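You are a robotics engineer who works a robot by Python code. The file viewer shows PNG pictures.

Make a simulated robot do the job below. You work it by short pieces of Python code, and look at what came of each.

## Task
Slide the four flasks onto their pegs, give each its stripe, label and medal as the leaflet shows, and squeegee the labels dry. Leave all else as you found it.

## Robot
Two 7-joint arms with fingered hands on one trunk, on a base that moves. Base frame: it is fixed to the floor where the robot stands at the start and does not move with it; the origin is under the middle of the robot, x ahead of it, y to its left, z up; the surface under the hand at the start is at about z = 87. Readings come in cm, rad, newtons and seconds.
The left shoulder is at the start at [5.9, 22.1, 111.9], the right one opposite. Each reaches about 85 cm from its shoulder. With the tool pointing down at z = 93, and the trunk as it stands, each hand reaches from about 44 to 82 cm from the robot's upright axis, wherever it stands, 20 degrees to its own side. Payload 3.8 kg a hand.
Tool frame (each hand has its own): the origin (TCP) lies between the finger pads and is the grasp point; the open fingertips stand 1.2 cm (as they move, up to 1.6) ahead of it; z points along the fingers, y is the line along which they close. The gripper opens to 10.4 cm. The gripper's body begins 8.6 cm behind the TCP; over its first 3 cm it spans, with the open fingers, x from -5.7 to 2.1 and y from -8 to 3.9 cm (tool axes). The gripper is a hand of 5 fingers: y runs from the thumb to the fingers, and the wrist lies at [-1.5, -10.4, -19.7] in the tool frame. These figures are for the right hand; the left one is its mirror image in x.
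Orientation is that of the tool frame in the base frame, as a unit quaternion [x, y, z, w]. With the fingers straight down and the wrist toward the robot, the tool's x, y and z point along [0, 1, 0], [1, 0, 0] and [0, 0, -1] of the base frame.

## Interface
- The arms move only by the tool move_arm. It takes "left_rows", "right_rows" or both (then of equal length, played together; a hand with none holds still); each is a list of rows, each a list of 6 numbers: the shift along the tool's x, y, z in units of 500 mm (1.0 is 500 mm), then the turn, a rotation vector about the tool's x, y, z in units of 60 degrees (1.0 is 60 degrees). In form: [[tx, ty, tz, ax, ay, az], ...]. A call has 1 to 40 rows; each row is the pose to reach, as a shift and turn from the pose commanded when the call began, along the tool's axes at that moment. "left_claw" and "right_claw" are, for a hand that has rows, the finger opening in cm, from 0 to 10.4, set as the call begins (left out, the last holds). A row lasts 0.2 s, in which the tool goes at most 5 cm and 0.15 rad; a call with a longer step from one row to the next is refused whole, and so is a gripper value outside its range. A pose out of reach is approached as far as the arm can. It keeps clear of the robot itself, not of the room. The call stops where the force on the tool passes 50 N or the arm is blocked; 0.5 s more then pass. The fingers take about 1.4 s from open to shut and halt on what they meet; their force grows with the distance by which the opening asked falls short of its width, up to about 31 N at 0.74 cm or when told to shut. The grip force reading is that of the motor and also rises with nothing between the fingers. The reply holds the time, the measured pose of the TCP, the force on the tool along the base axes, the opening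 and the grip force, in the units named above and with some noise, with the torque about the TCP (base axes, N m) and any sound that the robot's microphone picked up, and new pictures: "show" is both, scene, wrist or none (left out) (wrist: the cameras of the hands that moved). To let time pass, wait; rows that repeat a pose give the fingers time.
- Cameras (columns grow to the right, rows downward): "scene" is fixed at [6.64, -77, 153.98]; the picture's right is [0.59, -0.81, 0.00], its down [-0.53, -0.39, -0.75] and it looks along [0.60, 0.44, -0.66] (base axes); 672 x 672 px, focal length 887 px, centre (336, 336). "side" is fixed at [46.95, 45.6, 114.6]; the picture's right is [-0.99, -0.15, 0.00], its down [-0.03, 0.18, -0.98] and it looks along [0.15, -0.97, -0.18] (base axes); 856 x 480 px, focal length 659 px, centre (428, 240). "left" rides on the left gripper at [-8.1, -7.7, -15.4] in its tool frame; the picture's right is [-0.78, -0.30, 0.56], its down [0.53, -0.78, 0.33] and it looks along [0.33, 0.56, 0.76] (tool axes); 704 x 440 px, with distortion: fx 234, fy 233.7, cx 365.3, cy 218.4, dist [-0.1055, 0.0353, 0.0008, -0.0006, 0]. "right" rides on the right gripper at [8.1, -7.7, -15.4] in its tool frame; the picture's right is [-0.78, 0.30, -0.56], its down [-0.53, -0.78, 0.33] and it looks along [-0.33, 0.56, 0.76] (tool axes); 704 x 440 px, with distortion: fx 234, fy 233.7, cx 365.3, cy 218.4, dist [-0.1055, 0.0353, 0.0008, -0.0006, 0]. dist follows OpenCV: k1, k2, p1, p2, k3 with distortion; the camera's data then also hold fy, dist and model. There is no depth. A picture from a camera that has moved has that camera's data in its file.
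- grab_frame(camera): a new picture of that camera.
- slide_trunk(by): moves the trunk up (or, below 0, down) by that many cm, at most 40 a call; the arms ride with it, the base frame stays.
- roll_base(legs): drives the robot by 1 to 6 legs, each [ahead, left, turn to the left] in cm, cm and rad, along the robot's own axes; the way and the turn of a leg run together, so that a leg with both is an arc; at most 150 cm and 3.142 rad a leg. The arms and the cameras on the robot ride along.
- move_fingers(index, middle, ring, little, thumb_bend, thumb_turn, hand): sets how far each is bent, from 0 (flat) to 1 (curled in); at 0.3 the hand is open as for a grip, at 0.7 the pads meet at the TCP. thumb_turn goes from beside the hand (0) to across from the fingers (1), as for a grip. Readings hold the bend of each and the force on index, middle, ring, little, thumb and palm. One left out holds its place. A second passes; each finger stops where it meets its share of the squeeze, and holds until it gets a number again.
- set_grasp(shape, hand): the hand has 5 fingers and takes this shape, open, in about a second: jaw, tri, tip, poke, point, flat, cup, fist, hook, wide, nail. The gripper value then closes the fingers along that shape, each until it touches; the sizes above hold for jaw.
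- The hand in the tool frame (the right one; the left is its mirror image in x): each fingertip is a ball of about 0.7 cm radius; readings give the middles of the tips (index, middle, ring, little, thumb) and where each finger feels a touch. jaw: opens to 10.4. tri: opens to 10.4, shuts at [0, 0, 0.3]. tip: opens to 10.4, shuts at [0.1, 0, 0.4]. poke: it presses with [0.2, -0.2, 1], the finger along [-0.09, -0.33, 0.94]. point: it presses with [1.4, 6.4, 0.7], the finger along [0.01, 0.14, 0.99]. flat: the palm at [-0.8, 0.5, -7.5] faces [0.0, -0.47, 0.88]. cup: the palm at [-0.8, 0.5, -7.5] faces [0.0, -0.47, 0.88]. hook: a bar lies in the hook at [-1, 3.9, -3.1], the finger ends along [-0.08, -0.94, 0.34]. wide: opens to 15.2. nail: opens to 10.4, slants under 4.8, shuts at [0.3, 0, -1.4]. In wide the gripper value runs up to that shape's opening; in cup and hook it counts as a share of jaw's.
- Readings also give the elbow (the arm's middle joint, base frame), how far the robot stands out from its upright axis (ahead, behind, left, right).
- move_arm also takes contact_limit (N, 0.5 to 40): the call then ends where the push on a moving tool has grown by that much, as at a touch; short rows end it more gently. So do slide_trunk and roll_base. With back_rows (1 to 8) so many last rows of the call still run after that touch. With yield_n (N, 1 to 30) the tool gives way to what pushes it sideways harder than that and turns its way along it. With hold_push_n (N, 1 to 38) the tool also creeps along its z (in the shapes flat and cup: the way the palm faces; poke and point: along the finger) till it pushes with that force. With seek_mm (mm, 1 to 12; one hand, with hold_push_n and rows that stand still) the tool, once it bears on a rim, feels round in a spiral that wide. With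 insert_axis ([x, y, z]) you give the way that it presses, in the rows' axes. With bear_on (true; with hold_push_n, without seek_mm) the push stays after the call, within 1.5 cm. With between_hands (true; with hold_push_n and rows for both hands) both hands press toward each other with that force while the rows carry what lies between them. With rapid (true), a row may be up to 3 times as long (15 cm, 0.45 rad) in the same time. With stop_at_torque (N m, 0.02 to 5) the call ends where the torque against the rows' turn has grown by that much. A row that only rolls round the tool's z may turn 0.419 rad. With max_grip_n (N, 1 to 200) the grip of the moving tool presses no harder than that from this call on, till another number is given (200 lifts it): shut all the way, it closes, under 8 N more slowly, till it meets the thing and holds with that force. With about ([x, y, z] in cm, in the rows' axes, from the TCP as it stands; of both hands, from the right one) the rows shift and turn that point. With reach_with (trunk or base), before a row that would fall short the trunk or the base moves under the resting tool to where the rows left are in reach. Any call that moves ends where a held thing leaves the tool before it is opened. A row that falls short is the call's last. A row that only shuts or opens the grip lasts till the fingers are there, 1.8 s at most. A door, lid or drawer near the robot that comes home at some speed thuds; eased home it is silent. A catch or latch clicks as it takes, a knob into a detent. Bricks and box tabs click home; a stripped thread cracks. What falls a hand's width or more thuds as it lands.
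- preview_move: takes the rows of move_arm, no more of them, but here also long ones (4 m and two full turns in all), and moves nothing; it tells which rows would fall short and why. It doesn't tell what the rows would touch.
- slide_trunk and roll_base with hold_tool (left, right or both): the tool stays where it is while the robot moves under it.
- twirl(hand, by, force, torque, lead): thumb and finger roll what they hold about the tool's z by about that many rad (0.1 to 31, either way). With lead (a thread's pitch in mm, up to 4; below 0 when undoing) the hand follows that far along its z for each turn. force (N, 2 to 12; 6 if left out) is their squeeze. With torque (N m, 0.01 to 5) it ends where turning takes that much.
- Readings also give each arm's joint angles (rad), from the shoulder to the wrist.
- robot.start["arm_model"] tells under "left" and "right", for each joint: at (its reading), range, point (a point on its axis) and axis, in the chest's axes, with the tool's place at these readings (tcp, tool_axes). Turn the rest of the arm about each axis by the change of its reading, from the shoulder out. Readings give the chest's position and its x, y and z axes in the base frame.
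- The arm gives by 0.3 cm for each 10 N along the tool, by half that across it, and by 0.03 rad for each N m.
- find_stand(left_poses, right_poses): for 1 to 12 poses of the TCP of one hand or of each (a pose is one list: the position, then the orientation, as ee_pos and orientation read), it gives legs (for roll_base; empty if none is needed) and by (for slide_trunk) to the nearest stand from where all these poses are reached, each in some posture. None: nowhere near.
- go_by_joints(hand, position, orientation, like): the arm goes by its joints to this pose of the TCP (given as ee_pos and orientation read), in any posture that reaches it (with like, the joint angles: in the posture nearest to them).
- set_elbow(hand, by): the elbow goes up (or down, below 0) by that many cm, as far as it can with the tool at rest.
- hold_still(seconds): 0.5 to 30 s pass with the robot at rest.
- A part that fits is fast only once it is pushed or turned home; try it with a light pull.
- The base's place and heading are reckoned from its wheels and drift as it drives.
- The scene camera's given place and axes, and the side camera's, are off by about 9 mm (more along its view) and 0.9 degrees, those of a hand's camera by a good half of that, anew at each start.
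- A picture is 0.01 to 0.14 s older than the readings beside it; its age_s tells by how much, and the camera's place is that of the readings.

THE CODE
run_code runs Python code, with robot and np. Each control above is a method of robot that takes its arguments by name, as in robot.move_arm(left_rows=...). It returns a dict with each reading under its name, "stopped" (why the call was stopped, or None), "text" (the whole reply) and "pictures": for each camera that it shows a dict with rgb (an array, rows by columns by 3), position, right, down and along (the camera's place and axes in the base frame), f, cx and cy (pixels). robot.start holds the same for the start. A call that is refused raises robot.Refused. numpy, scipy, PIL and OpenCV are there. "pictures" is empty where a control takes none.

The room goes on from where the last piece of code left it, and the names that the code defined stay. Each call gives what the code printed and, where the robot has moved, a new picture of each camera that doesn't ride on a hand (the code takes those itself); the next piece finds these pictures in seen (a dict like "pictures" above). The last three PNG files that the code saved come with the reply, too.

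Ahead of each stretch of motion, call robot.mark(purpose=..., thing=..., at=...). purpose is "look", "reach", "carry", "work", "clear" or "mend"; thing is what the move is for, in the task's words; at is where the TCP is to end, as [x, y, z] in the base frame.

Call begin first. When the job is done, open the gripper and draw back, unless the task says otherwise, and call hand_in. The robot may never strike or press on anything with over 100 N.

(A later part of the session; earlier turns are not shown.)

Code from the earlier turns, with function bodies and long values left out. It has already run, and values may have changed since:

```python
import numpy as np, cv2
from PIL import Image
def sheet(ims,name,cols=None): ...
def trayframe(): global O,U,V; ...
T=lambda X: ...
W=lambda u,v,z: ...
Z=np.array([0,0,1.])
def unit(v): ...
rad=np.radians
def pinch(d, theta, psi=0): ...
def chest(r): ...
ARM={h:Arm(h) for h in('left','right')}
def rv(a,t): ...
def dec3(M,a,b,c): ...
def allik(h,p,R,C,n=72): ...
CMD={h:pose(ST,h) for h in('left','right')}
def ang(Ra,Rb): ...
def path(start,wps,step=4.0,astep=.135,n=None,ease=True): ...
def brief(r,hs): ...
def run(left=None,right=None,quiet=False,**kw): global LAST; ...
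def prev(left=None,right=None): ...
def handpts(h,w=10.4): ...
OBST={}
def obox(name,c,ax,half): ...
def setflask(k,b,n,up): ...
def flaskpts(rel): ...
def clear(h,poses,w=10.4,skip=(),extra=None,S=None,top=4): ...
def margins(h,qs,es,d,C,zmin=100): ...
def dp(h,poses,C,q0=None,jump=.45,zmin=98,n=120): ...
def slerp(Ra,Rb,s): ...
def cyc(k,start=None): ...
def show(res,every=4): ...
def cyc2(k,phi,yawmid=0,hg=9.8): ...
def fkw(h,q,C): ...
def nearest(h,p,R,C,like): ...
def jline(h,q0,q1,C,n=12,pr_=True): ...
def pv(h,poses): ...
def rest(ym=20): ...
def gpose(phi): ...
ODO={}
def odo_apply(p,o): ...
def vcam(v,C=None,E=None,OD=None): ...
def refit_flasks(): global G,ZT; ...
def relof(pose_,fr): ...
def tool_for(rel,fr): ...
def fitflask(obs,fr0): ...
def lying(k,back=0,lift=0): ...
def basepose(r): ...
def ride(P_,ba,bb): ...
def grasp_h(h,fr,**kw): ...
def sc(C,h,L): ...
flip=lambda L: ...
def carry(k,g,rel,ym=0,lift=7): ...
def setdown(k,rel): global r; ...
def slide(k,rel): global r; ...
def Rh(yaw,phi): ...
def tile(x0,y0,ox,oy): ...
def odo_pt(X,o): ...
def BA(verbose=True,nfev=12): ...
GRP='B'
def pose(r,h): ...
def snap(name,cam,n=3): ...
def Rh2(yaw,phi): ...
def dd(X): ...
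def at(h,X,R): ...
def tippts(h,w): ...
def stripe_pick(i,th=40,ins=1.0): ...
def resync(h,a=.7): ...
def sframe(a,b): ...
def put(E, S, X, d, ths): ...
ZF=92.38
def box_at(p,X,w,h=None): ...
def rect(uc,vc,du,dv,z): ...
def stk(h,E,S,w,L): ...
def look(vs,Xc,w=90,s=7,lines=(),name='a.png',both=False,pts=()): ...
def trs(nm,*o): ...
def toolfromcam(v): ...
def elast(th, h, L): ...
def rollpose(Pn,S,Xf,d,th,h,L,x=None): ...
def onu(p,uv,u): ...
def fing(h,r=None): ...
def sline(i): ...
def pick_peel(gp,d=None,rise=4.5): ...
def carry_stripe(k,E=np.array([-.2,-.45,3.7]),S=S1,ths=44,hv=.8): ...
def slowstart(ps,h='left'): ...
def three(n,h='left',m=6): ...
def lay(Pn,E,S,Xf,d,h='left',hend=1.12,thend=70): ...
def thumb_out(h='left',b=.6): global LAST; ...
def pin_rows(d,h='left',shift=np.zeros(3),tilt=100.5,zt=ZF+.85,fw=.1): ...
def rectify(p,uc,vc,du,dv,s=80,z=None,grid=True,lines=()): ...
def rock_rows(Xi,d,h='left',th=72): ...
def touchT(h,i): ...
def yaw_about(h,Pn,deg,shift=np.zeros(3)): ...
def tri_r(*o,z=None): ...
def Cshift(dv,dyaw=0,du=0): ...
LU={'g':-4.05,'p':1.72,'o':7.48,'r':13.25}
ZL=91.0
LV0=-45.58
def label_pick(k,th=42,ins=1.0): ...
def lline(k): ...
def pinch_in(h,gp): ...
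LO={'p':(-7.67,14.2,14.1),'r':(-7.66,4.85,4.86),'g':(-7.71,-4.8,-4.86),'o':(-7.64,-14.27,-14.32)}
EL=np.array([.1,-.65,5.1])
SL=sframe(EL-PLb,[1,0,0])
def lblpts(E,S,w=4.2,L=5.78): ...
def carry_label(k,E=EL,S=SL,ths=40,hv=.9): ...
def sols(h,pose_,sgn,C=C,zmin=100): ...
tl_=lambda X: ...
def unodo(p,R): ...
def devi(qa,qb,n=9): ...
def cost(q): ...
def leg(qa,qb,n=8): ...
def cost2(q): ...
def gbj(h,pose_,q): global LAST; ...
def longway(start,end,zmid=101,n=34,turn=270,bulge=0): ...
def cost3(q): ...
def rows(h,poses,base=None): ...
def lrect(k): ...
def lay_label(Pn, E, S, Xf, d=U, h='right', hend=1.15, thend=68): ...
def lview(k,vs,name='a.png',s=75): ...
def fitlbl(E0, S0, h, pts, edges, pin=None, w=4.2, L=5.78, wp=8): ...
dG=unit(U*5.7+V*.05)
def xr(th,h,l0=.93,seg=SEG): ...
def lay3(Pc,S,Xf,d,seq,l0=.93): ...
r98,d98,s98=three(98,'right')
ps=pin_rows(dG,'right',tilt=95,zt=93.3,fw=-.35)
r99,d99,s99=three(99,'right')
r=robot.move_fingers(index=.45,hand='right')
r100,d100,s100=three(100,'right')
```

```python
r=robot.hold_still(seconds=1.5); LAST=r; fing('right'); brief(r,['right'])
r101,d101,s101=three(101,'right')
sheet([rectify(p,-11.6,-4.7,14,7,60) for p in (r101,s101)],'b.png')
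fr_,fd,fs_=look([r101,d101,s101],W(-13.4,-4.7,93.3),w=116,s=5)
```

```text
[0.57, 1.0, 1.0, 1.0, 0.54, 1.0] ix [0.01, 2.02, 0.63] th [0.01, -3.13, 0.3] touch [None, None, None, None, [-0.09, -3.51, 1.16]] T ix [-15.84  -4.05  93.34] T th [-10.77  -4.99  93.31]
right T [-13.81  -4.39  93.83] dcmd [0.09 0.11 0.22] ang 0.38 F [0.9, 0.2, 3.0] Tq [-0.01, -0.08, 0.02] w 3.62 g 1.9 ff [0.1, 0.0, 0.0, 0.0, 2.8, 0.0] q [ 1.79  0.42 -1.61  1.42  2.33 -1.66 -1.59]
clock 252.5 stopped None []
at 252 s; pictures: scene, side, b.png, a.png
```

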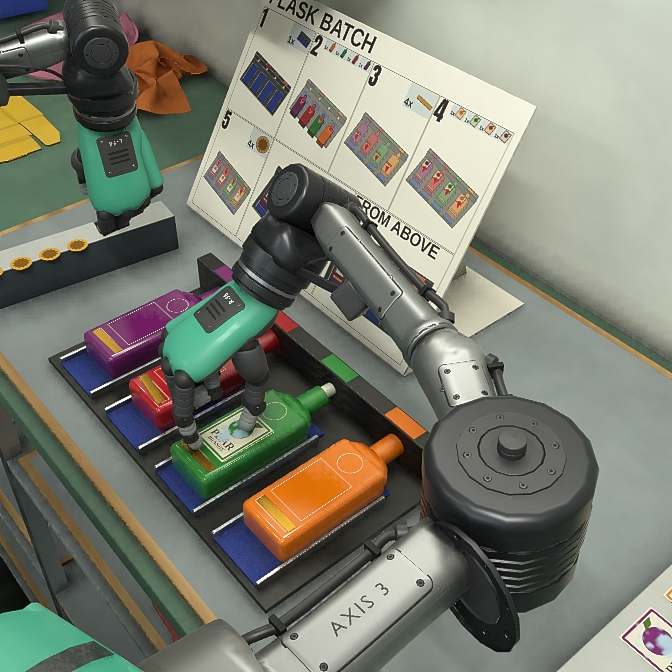

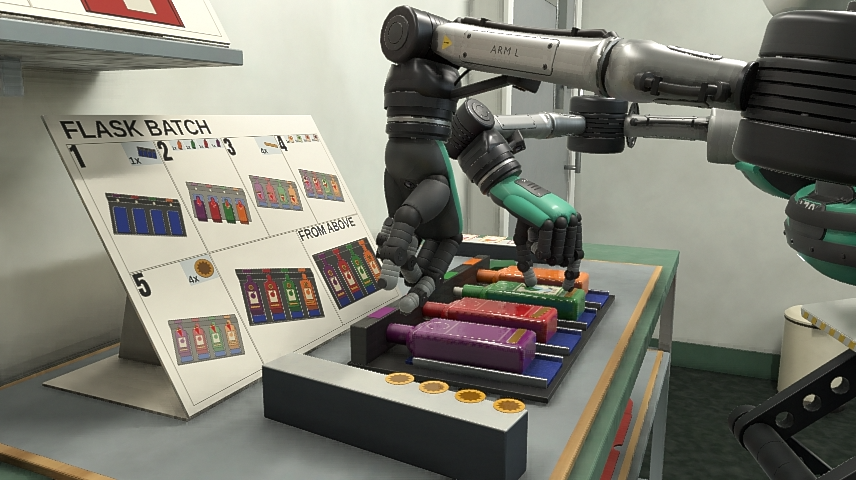

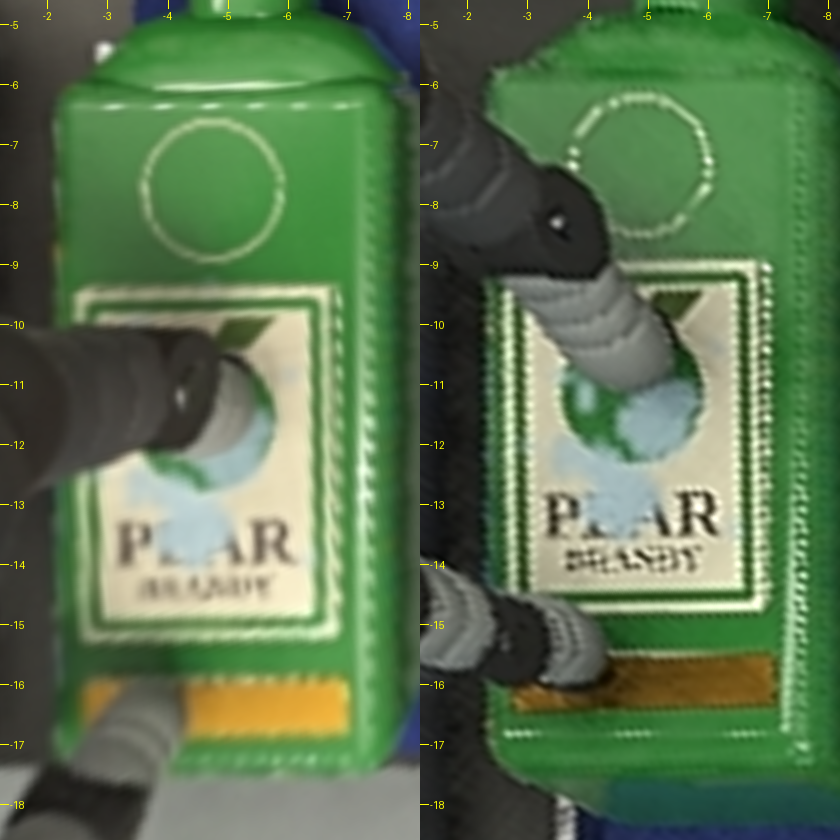

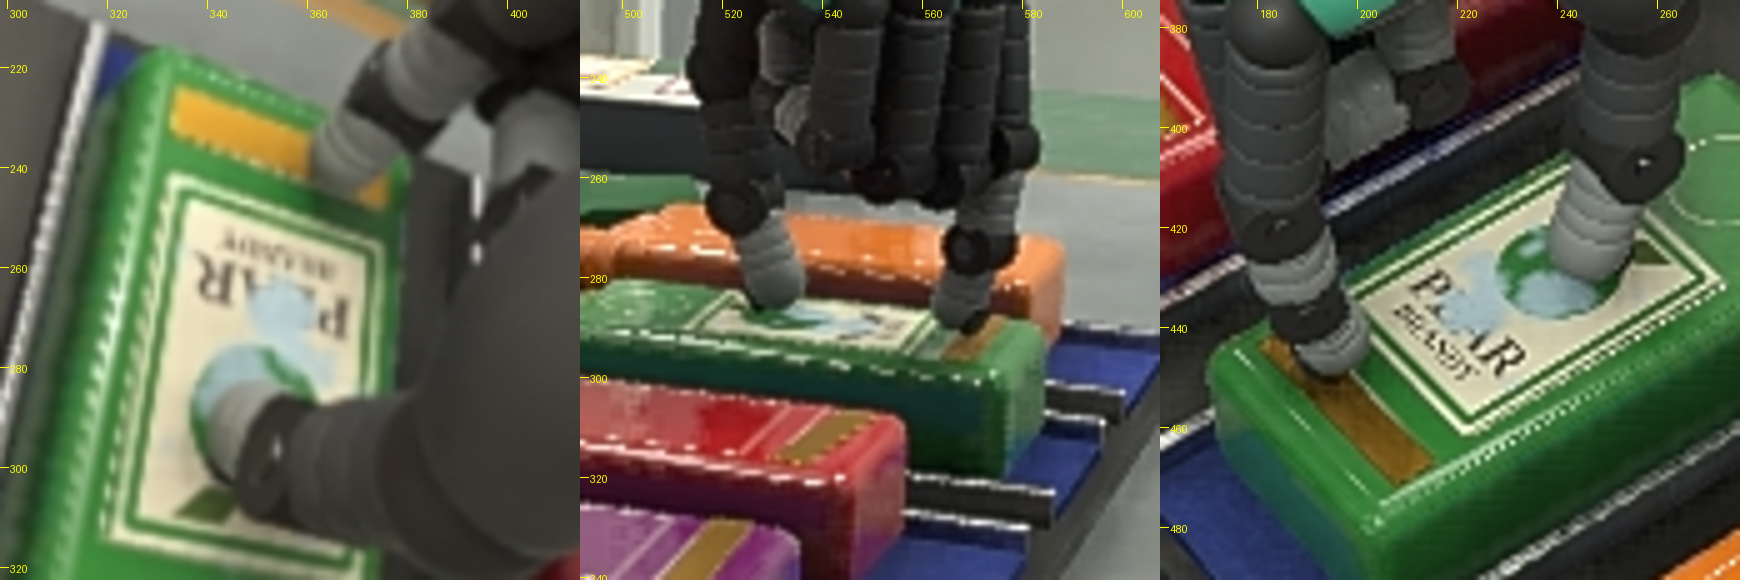

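```python
p0,R0=CMD['right']; ps=[(p0+dG*x,R0) for x in (.35,.8,1.2,1.35)]
robot.mark(purpose='mend',thing='green flask back onto its peg',at=ps[-1][0].tolist())
r=run(right=ps); fing('right')
r102,d102,s102=three(102,'right')
sheet([rectify(p,-9.6,-4.7,18,7,50) for p in (r102,s102)],'b.png')
```

```text
right T [-12.5   -4.48  93.93] dcmd [0.03 0.02 0.32] ang 0.4 F [0.3, 0.5, 5.4] Tq [-0.1, -0.16, 0.01] w 5.35 g 2.2 ff [0.0, 0.0, 0.0, 0.0, 4.8, 0.1] q [ 1.78  0.41 -1.61  1.35  2.32 -1.69 -1.62]
clock 253.8 stopped None []
[0.45, 1.0, 1.0, 1.0, 0.54, 1.0] ix [-0.3, 3.6, 0.56] th [-0.1, -3.21, 0.45] touch [None, None, None, None, [0.09, -3.58, 1.26]] T ix [-16.02  -3.53  93.6 ] T th [-9.37 -5.   93.25]
at 254 s; pictures: scene, side, b.png
```

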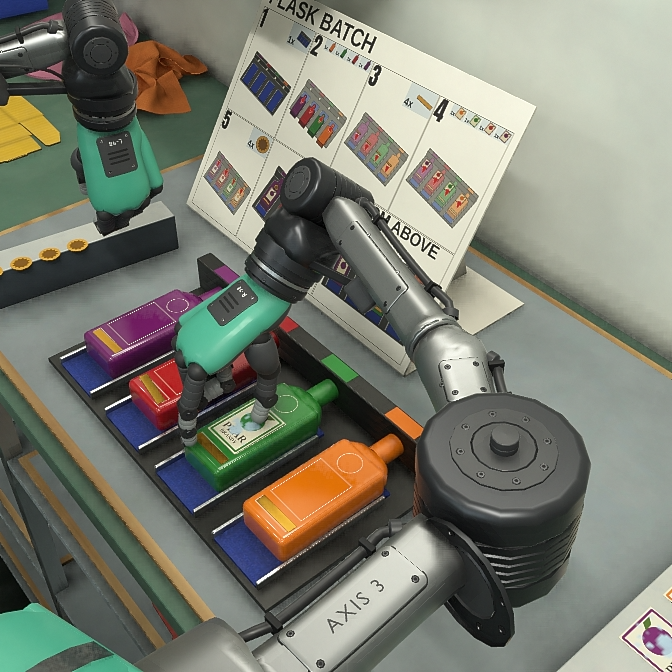

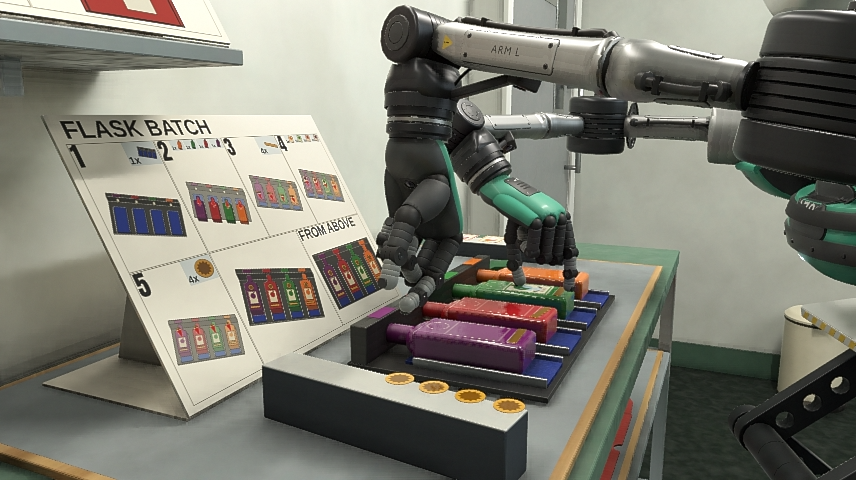

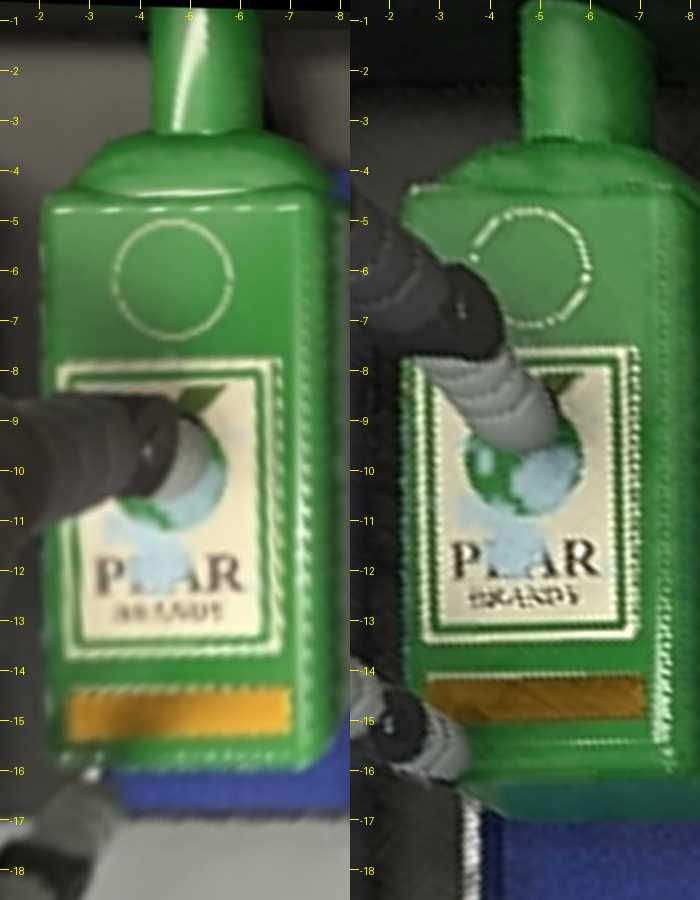

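```python
C=chest(LAST); print(C[0]); print(OBST.keys())
q0=np.array(LAST['right_joints'] if 'right_joints' in LAST else LAST[[k for k in LAST if 'joint' in k and 'right' in k][0]]); print(q0,[k for k in LAST])
gp=label_pick('o'); hi=(gp[0]-2.6*V+3.5*Z,gp[1]); hi2=(gp[0]-2.6*V+6*Z,gp[1])
for nm,ps_ in (('pick o',gp),('hi',hi2),('pick r',label_pick('r'))):
    print(nm,sols('right',unodo(*ps_),1,C))
for k in 'or':
  for th in (40,70,95):
    print(k,th,sols('right',unodo(W(-12.3,LO[k][1]+.3,94),pinch(U,th)),1,C))
```

```text
[  4.11 -37.89 112.45]
dict_keys(['table', 'wall', 'tray', 'disp', 'lstand', 'squeegee', 'leaflet', 'fr', 'nr', 'fp', 'np', 'fg', 'ng', 'fo', 'no'])
[ 1.78  0.41 -1.61  1.35  2.32 -1.69 -1.62] ['stopped', 'text', 'clock', 'left_ee_pos', 'left_orientation', 'left_wrist_force', 'left_wrist_torque', 'left_grip_width', 'left_gripper_force', 'left_shape', 'left_bend', 'left_finger forces', 'left_fingertips', 'left_joint angles', 'left_elbow', 'right_ee_pos', 'right_orientation', 'right_wrist_force', 'right_wrist_torque', 'right_grip_width', 'right_gripper_force', 'right_shape', 'right_bend', 'right_finger forces', 'right_fingertips', 'right_touch', 'right_joint angles', 'right_elbow', "right joints allow a turn about the tool's z of", 'trunk travel left (down, up)', 'robot x, y, heading', 'stands out', 'chest position', 'chest axes', 'pictures']
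pick o (0.68, [-0.42, 1.88, 0.35, 1.41, -1.07, 1.3, -1.34], [-26.0, -58.0, 118.0])
hi (0.59, [-0.23, 1.95, 0.21, 1.33, -0.99, 1.42, -1.42], [-27.0, -58.0, 121.0])
pick r (0.55, [2.04, 0.14, 2.01, 1.06, 1.21, 1.46, -2.34], [-14.0, -32.0, 119.0])
o 40 (0.23, [2.66, 0.49, -2.31, 2.28, -1.28, 1.01, 1.78], [-21.0, -40.0, 132.0])
o 70 (0.58, [2.2, 0.72, -1.96, 1.93, -0.98, 1.43, 1.4], [-16.0, -44.0, 121.0])
o 95 (0.41, [2.2, 0.57, -2.16, 1.59, -0.51, 1.59, 1.07], [-15.0, -40.0, 122.0])
r 40 (0.49, [1.99, 0.09, -1.72, 1.62, -1.55, 1.49, 1.85], [-15.0, -25.0, 119.0])
r 70 (0.49, [1.99, 0.09, -1.78, 1.27, -0.98, 1.51, 1.45], [-15.0, -25.0, 118.0])
r 95 (0.29, [2.03, -0.11, -2.18, 0.82, -0.27, 1.71, 1.05], [-17.0, -21.0, 118.0])
at 254 s; pictures: none, as the robot has not moved
```

```python
from scipy.optimize import minimize
A_=ARM['right']
def toW(p,R):
    o=ODO[GRP]; return odo_pt(p,o),rv(Z,o[2])[0]@R
p0,R0=CMD['right']
up=(p0+7*Z-1.0*U-3*V,rv(np.cross(Z,U),rad(-20))[0]@R0)
qa=nearest('right',*unodo(*up),C,q0); print('qa',qa.round(2))
hi2=(gp[0]-2.9*V+6.5*Z,gp[1])
qs,es,d=allik('right',*unodo(*hi2),C,180); m,ew=margins('right',qs,es,d,C,100)
ok=(qs[:,5]>0)&(m>.15)&(qs[:,2]<0)
for q,mm,e in list(zip(qs[ok],m[ok],ew[ok]))[::3]: print(q.round(2),round(mm,2),T(e).round(0))
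```

```text
qa [ 1.99  0.56 -1.56  1.71  2.18 -1.62 -1.43]
[-0.26  2.4  -0.31  1.32 -0.31  1.18 -1.76] 0.16 [-25. -50. 130.]
[-0.24  2.34 -0.25  1.32 -0.42  1.21 -1.7 ] 0.23 [-25. -52. 129.]
[-0.21  2.27 -0.18  1.32 -0.53  1.23 -1.64] 0.29 [-26. -53. 128.]
[-0.2   2.2  -0.11  1.32 -0.63  1.27 -1.58] 0.36 [-26. -54. 127.]
[-0.19  2.14 -0.04  1.32 -0.73  1.3  -1.53] 0.43 [-26. -56. 125.]
[ 2.52  1.38 -2.29  1.32 -1.27  1.61 -1.34] 0.28 [-27. -59. 116.]
[ 2.17  1.42 -1.86  1.32 -1.35  1.67 -1.32] 0.34 [-27. -60. 114.]
[ 1.72  1.42 -1.34  1.32 -1.44  1.73 -1.31] 0.28 [-26. -59. 112.]
[ 1.36  1.39 -0.9   1.32 -1.52  1.79 -1.31] 0.22 [-26. -59. 111.]
[ 1.13  1.34 -0.6   1.32 -1.61  1.85 -1.31] 0.16 [-25. -59. 109.]
at 254 s; pictures: none, as the robot has not moved
```

```python
q1=nearest('right',*unodo(*hi2),C,np.array([2.3,1.4,-2.0,1.32,-1.3,1.65,-1.33])); print(q1.round(2))
SP=tippts('right',2.4)
def legs(qm,n=13):
    out=[]
    for a,b in ((qa,qm),(qm,q1)):
        L=[fkw('right',a+s*(b-a),C) for s in np.linspace(0,1,n)]; out.append(L)
    return out
def mind(p,R):
    p,R=toW(p,R); X=p+SP[:,:3]@R.T; best_=99
    for n,(c,ax,hf) in OBST.items():
        q=np.abs((X-c)@ax.T)-hf; d=np.linalg.norm(np.maximum(q,0),axis=1)+np.minimum(q.max(1),0)-SP[:,3]; best_=min(best_,d.min())
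    return best_
def cost(qm,pr=False):
    c=0; info=[]
    for L in legs(qm):
        P=np.array([x[0] for x in L]); a,b=P[0],P[-1]; t=unit(b-a); s=np.clip((P-a)@t,0,np.linalg.norm(b-a)); dev=np.linalg.norm(P-a-np.outer(s,t),axis=1).max()
        sink=min(a[2],b[2])-P[:,2].min(); ln=np.linalg.norm(np.diff(P,axis=0),axis=1).sum(); cl=min(mind(x[0],x[1]) for x in L); ez=min(x[2][3][2] for x in L)
        c+=ln+20*max(dev-14,0)+20*max(sink-1.5,0)+20*max(4.5-cl,0)+5*max(108-ez,0); info.append([round(v,1) for v in (ln,dev,sink,cl,ez)])
    c+=8*(np.abs(qm-qa).max()+np.abs(q1-qm).max())+4*(np.abs(qm-qa).sum()+np.abs(q1-qm).sum())+200*np.maximum(.2-np.minimum(qm-A_.lo,A_.hi-qm),0).sum()
    if pr: print(qm.round(2),info,round(c,1),T(toW(*fkw('right',qm,C)[:2])[0]).round(1))
    return c
import time; t_=time.time()
for x0 in ((qa+q1)/2,np.array([2.73,1.81,-2.31,2.0,-.33,.39,1.01]),np.array([2.1,1.0,-1.7,1.7,1.5,.1,-1.4])):
    s=minimize(cost,x0,method='Powell',options=dict(maxfev=350,xtol=.02,ftol=.01)); cost(s.x,True); print(time.time()-t_)
```

```text
[ 2.3   1.41 -2.02  1.32 -1.32  1.65 -1.33]
[ 2.14  1.4  -1.92  2.19  0.69 -0.23 -1.33] [[33.9, 8.6, 1.4, 4.7, 113.9], [45.7, 7.0, 0.0, 6.0, 113.9]] 147.0 [  7.5 -16.1 112.1]
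7.404372930526733
[ 2.42  1.46 -2.36  1.99  0.19  0.15 -1.33] [[45.4, 9.0, 1.5, 4.7, 113.4], [32.1, 2.2, 0.0, 5.0, 113.4]] 147.4 [ 11.  -21.9 109.3]
12.08698844909668
[ 2.01  1.48 -1.82  2.13  0.65 -0.04 -1.33] [[38.5, 10.0, 1.5, 4.9, 112.5], [41.0, 4.9, 0.0, 5.7, 112.5]] 147.4 [  9.1 -19.5 113. ]
15.99698805809021
at 254 s; pictures: none, as the robot has not moved
```

```python
qm=np.array([2.3,1.46,-2.15,2.05,.35,.05,-1.33]); cost(qm,True)
for L in legs(qm): clear('right',[toW(x[0],x[1]) for x in L],S=SP,top=5)
pm=toW(*fkw('right',qm,C)[:2])
robot.mark(purpose='clear',thing='pear label',at=up[0].tolist())
p0,R0=CMD['right']
run(right=[(p0+.7*Z,R0),(p0+2*Z,R0)],quiet=True)
r=run(right=path(CMD['right'],[up]),right_claw=2.2); fing('right')
robot.mark(purpose='reach',thing='apricot label',at=gp[0].tolist())
try:
    r=gbj('right',pm,qm)
    r=gbj('right',hi2,q1)
except robot.Refused as e: print('refused',e)
fing('right')
```

```text
[ 2.3   1.46 -2.15  2.05  0.35  0.05 -1.33] [[43.0, 10.1, 1.3, 4.8, 113.4], [36.2, 2.8, 0.0, 5.4, 113.4]] 146.9 [ 10.6 -20.6 113.3]
clear right 13 rows [(4.8, 'wall', 3, (0.0, 1.9, 0.4)), (5.03, 'fg', 2, (0.0, 1.9, 0.4)), (5.79, 'ng', 2, (0.0, 1.9, 0.4)), (6.28, 'fo', 2, (0.0, 1.9, 0.4)), (6.64, 'leaflet', 5, (0.0, 1.9, 0.4))]
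clear right 13 rows [(5.41, 'lstand', 11, (0.0, 1.9, 0.4)), (7.39, 'table', 12, (0.0, 1.9, 0.4)), (11.9, 'squeegee', 9, (0.0, 1.9, 0.4)), (13.24, 'wall', 0, (0.6, 2.6, -9.0)), (15.26, 'leaflet', 0, (0.0, 1.9, 0.4))]
right T [-13.49  -7.46 100.72] dcmd [0.04 0.03 0.11] ang 0.16 F [-0.6, -0.4, 0.8] Tq [-0.01, 0.05, -0.02] w 2.34 g 0.1 ff [0.0, 0.0, 0.1, 0.1, 0.0, 0.0] q [ 2.    0.56 -1.57  1.71  2.18 -1.62 -1.43]
clock 256.3 stopped None []
[0.61, 0.93, 0.95, 0.96, 0.62, 1.0] ix [0.11, 1.85, 0.39] th [0.03, -1.86, 0.31] touch None T ix [-15.16  -7.24  99.86] T th [-11.65  -7.85 100.91]
right T [ 10.5  -20.67 113.38] dcmd [-0.12 -0.    0.05] ang 0.35 F [-0.3, 0.1, -0.3] Tq [0.01, 0.0, 0.0] w 2.13 g 0.1 ff [0.0, 0.0, 0.0, 0.0, 0.0, 0.0] q [ 2.26  1.46 -2.12  2.05  0.43  0.05 -1.43]
clock 259.1 stopped None []
right T [  7.4  -47.78  97.68] dcmd [ 0.02 -0.01 -0.09] ang 0.32 F [-0.8, 0.0, -0.6] Tq [0.01, -0.02, 0.01] w 2.13 g 0.0 ff [0.0, 0.0, 0.0, 0.1, 0.1, 0.1] q [ 2.29  1.42 -2.    1.33 -1.33  1.65 -1.33]
clock 261.7 stopped None []
[0.61, 0.93, 0.95, 0.96, 0.62, 1.0] ix [0.03, 1.79, 0.4] th [0.0, -1.93, 0.35] touch None T ix [  7.43 -48.68  96.08] T th [  7.4  -46.23  98.88]
at 262 s; pictures: scene, side
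```

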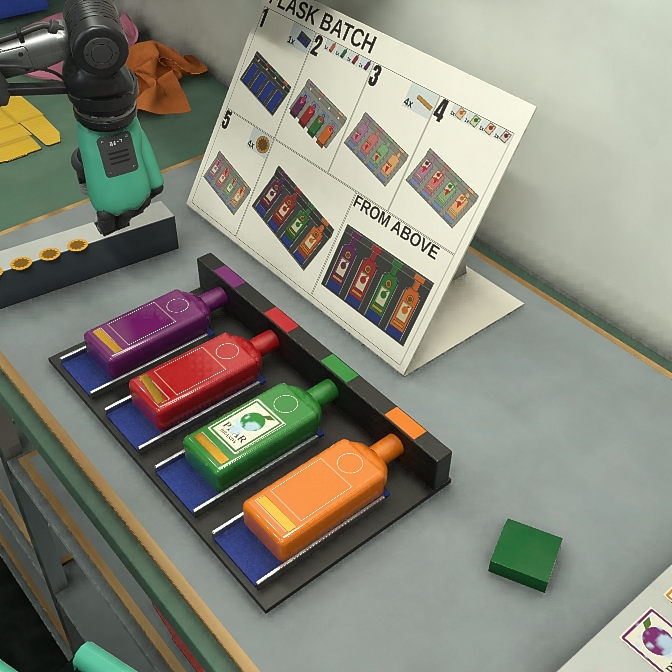

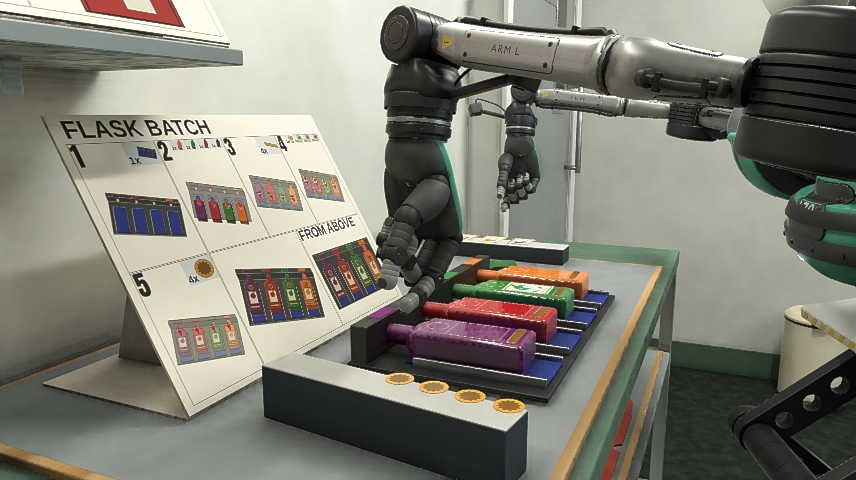

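```python
r103,d103,s103=three(103,'right')
def lo_box(k):
    u,v0,v1=LO[k]; return [W(u,v0+2.1,ZF),W(u,v0-2.1,ZF),W(u-5.67,v1-2.1,ZF),W(u-5.67,v1+2.1,ZF),W(u,v0+2.1,ZF)]
sheet([rectify(s103,-10,LO[k][1],13,7,66,lines=[lo_box(k)]) for k in 'prgo'],'a.png',4)
def lb(k): return [W(LU[k]+a*2.1,LV0+b*5.78,ZL) for a,b in ((1,0),(-1,0),(-1,1),(1,1),(1,0))]
sheet([rectify(r103,7.5,-43,19,10,50,z=ZL,lines=[lb(k) for k in 'por']),Image.fromarray(r103['rgb'])],'b.png')
```

```text
at 262 s; pictures: a.png, b.png
```

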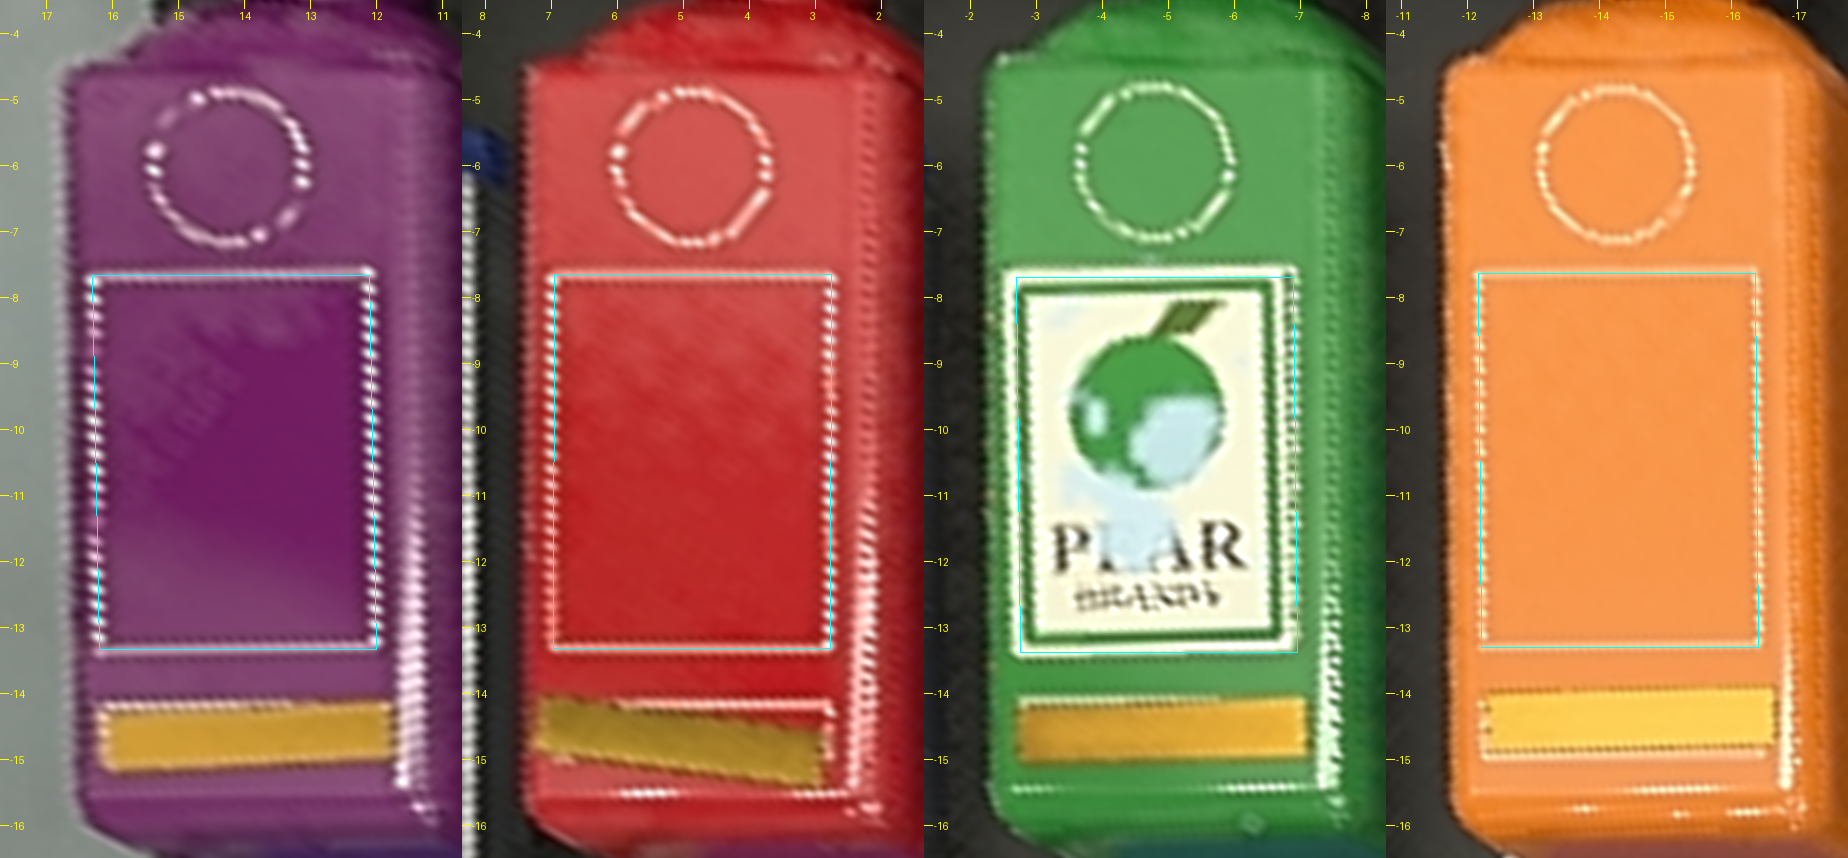

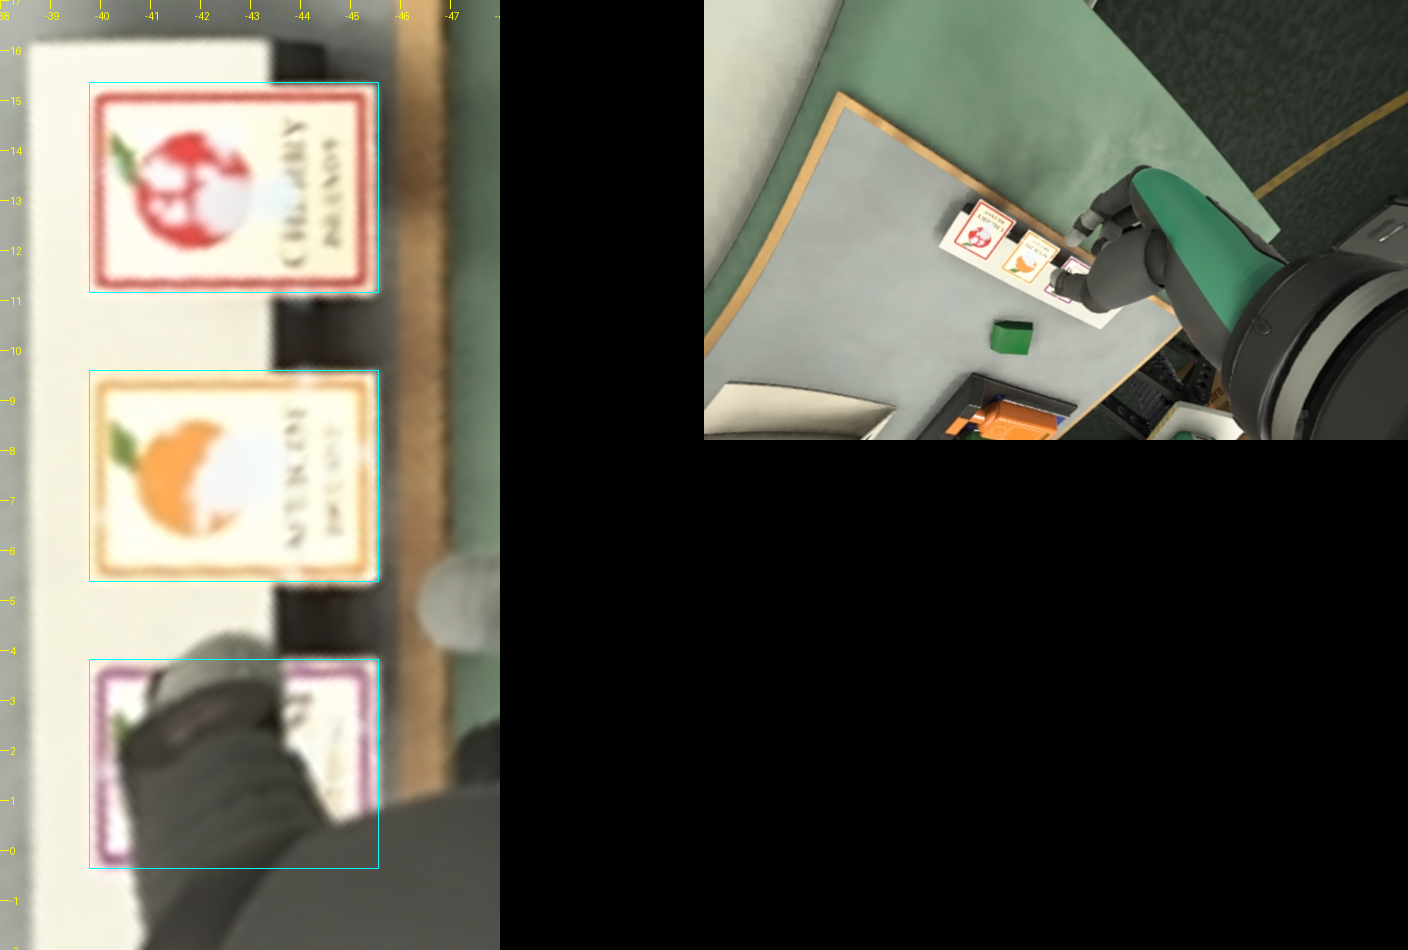

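```python
def pick_label(k,via=()):
    gp=label_pick(k); pre=(gp[0]-1.3*V+.3*Z,gp[1]); mid=(gp[0]-2.2*V+2.0*Z,gp[1])
    ps=path(CMD['right'],list(via)+[mid,pre],step=3.6); return gp,ps
gp,ps=pick_label('o'); clear('right',ps,S=tippts('right',2.2)); print(pv('right',ps+[gp]))
r=run(right=ps); fing('right')
r=pinch_in('right',gp); brief(r,['right'])
r104,d104,s104=three(104,'right')
fr_,fd=look([r104,d104],W(7.5,-43.5,91.5),w=100,s=7,lines=[lb('o')])
```

```text
clear right 4 rows [(1.26, 'table', 3, (0.0, 1.8, 0.4)), (1.43, 'lstand', 3, (0.0, -1.8, 0.3)), (13.81, 'squeegee', 3, (0.0, -1.8, 0.3)), (25.3, 'wall', 3, (0.0, -1.8, 0.3))]
every row is in reach
right T [  7.24 -46.11  91.49] dcmd [-0.12  0.11 -0.08] ang 0.32 F [0.0, -0.2, 0.3] Tq [0.0, -0.01, 0.03] w 2.13 g 0.0 ff [0.1, 0.0, 0.0, 0.0, 0.0, 0.0] q [ 2.17  1.43 -2.03  1.39 -1.32  1.49 -1.31]
clock 262.9 stopped None []
[0.61, 0.93, 0.95, 0.96, 0.62, 1.0] ix [0.03, 1.79, 0.4] th [0.0, -1.93, 0.35] touch None T ix [  7.27 -47.    89.89] T th [  7.23 -44.56  92.69]
right T [  7.46 -44.81  91.27] dcmd [0.09 0.04 0.  ] ang 0.38 F [-1.1, 2.4, 0.9] Tq [0.01, 0.02, 0.01] w 0.16 g 6.0 ff [1.8, 0.0, 0.1, 0.0, 5.6, 0.0] q [ 2.15  1.42 -2.03  1.41 -1.31  1.47 -1.27]
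clock 265.1 stopped None []
[0.71, 0.94, 0.96, 0.97, 0.69, 1.0] ix [0.2, 0.42, 0.24] th [0.0, -0.82, 0.3] touch [[0.16, -0.06, 0.11], None, None, None, [0.05, -0.33, 0.56]] T ix [  7.66 -44.91  90.8 ] T th [  7.46 -44.04  91.68]
right T [  7.46 -44.81  91.27] dcmd [0.09 0.04 0.  ] ang 0.38 F [-1.1, 2.4, 0.9] Tq [0.01, 0.02, 0.01] w 0.16 g 6.0 ff [1.8, 0.0, 0.1, 0.0, 5.6, 0.0] q [ 2.15  1.42 -2.03  1.41 -1.31  1.47 -1.27]
clock 265.1 stopped None []
at 265 s; pictures: scene, side, a.png
```

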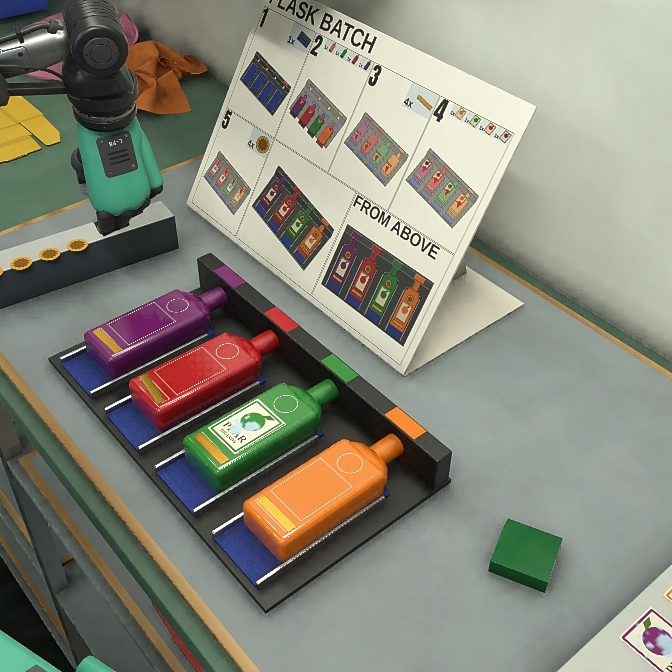

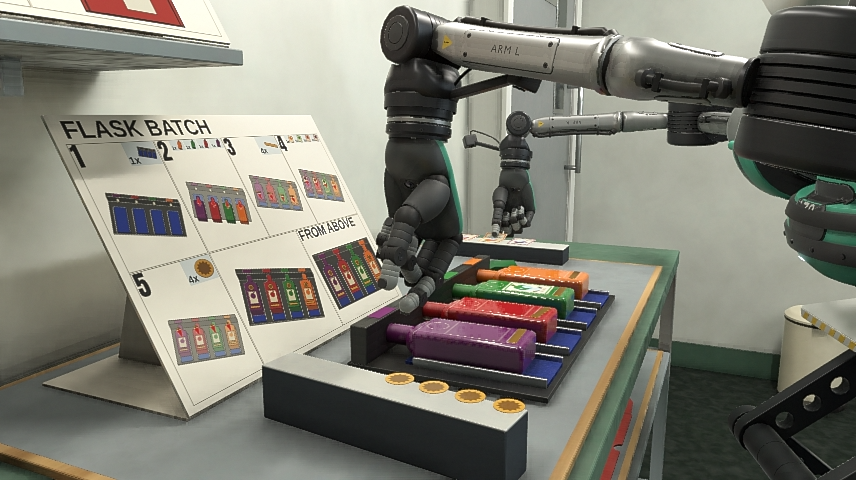

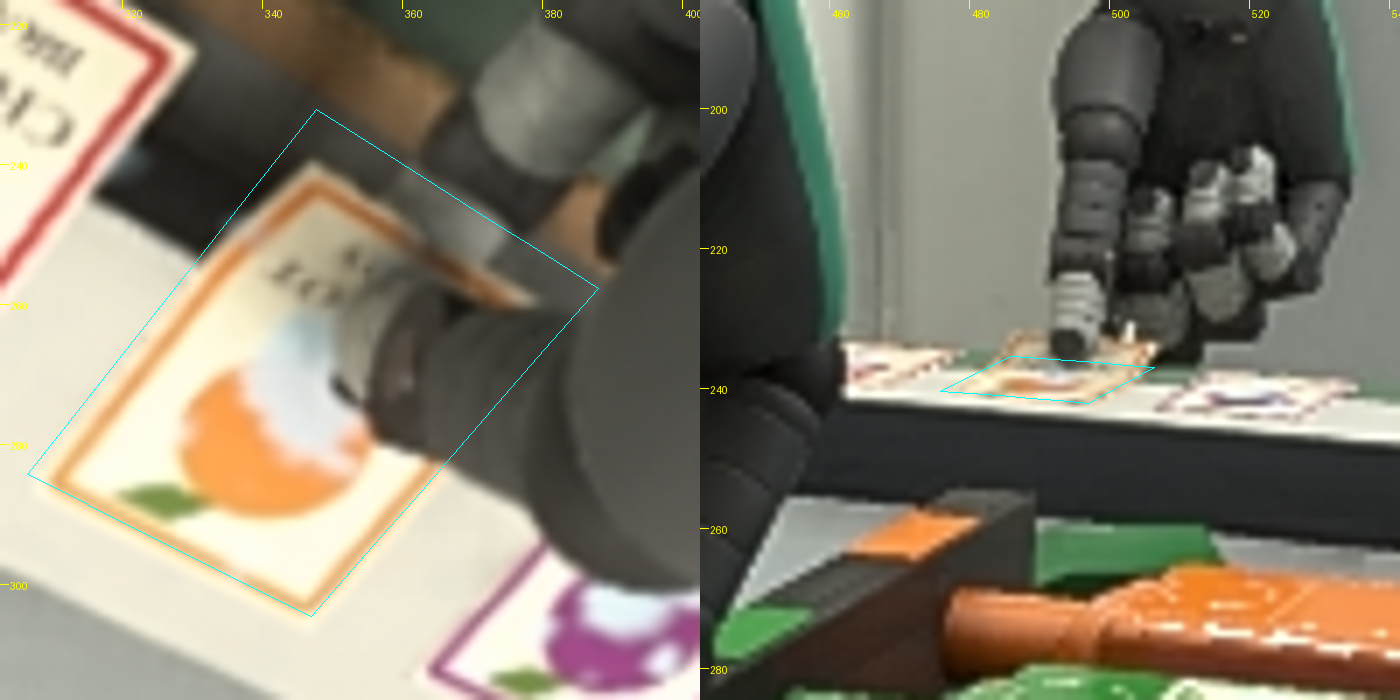

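```python
resync('right',.5)
ps,tp=carry_label('o',ths=45,hv=.7)
txt=pv('right',ps)
if 'every row' in txt:
    robot.mark(purpose='carry',thing='apricot label',at=tp[0].tolist())
    r=run(right=ps); fing('right')
    r105,d105,s105=three(105,'right')
    fr_,fd,fs_=look([r105,d105,s105],W(-9.4,-14.3,94.6),w=100,s=6,lines=[stk('right',EL,SL,4.2,5.78)],both=True)
```

```text
clear right 14 rows [(0.71, 'fo', 13, (-2.0, -0.7, 5.1)), (3.39, 'tray', 13, (-2.0, -0.7, 5.1)), (3.93, 'no', 12, (-2.0, -0.7, 5.1)), (4.04, 'lstand', 0, (2.2, -0.6, 5.1))]
18 every row is in reach
right T [-11.35 -14.25  96.47] dcmd [ 0.13 -0.09  0.03] ang 0.25 F [-0.3, 0.8, -0.3] Tq [0.0, 0.0, -0.03] w 0.0 g 6.1 ff [4.1, 0.0, 0.0, 0.0, 4.2, 0.0] q [ 2.25  0.76 -1.87  2.18 -1.34  1.43  1.68]
clock 269.2 stopped None []
[0.7, 1.0, 1.0, 1.0, 0.69, 1.0] ix [0.23, 0.48, 0.35] th [-0.04, -0.65, 0.23] touch [[0.16, -0.14, 0.28], None, None, None, [0.17, -0.14, 0.22]] T ix [-11.47 -14.48  95.89] T th [-10.72 -14.2   96.74]
at 269 s; pictures: scene, side, a.png
```

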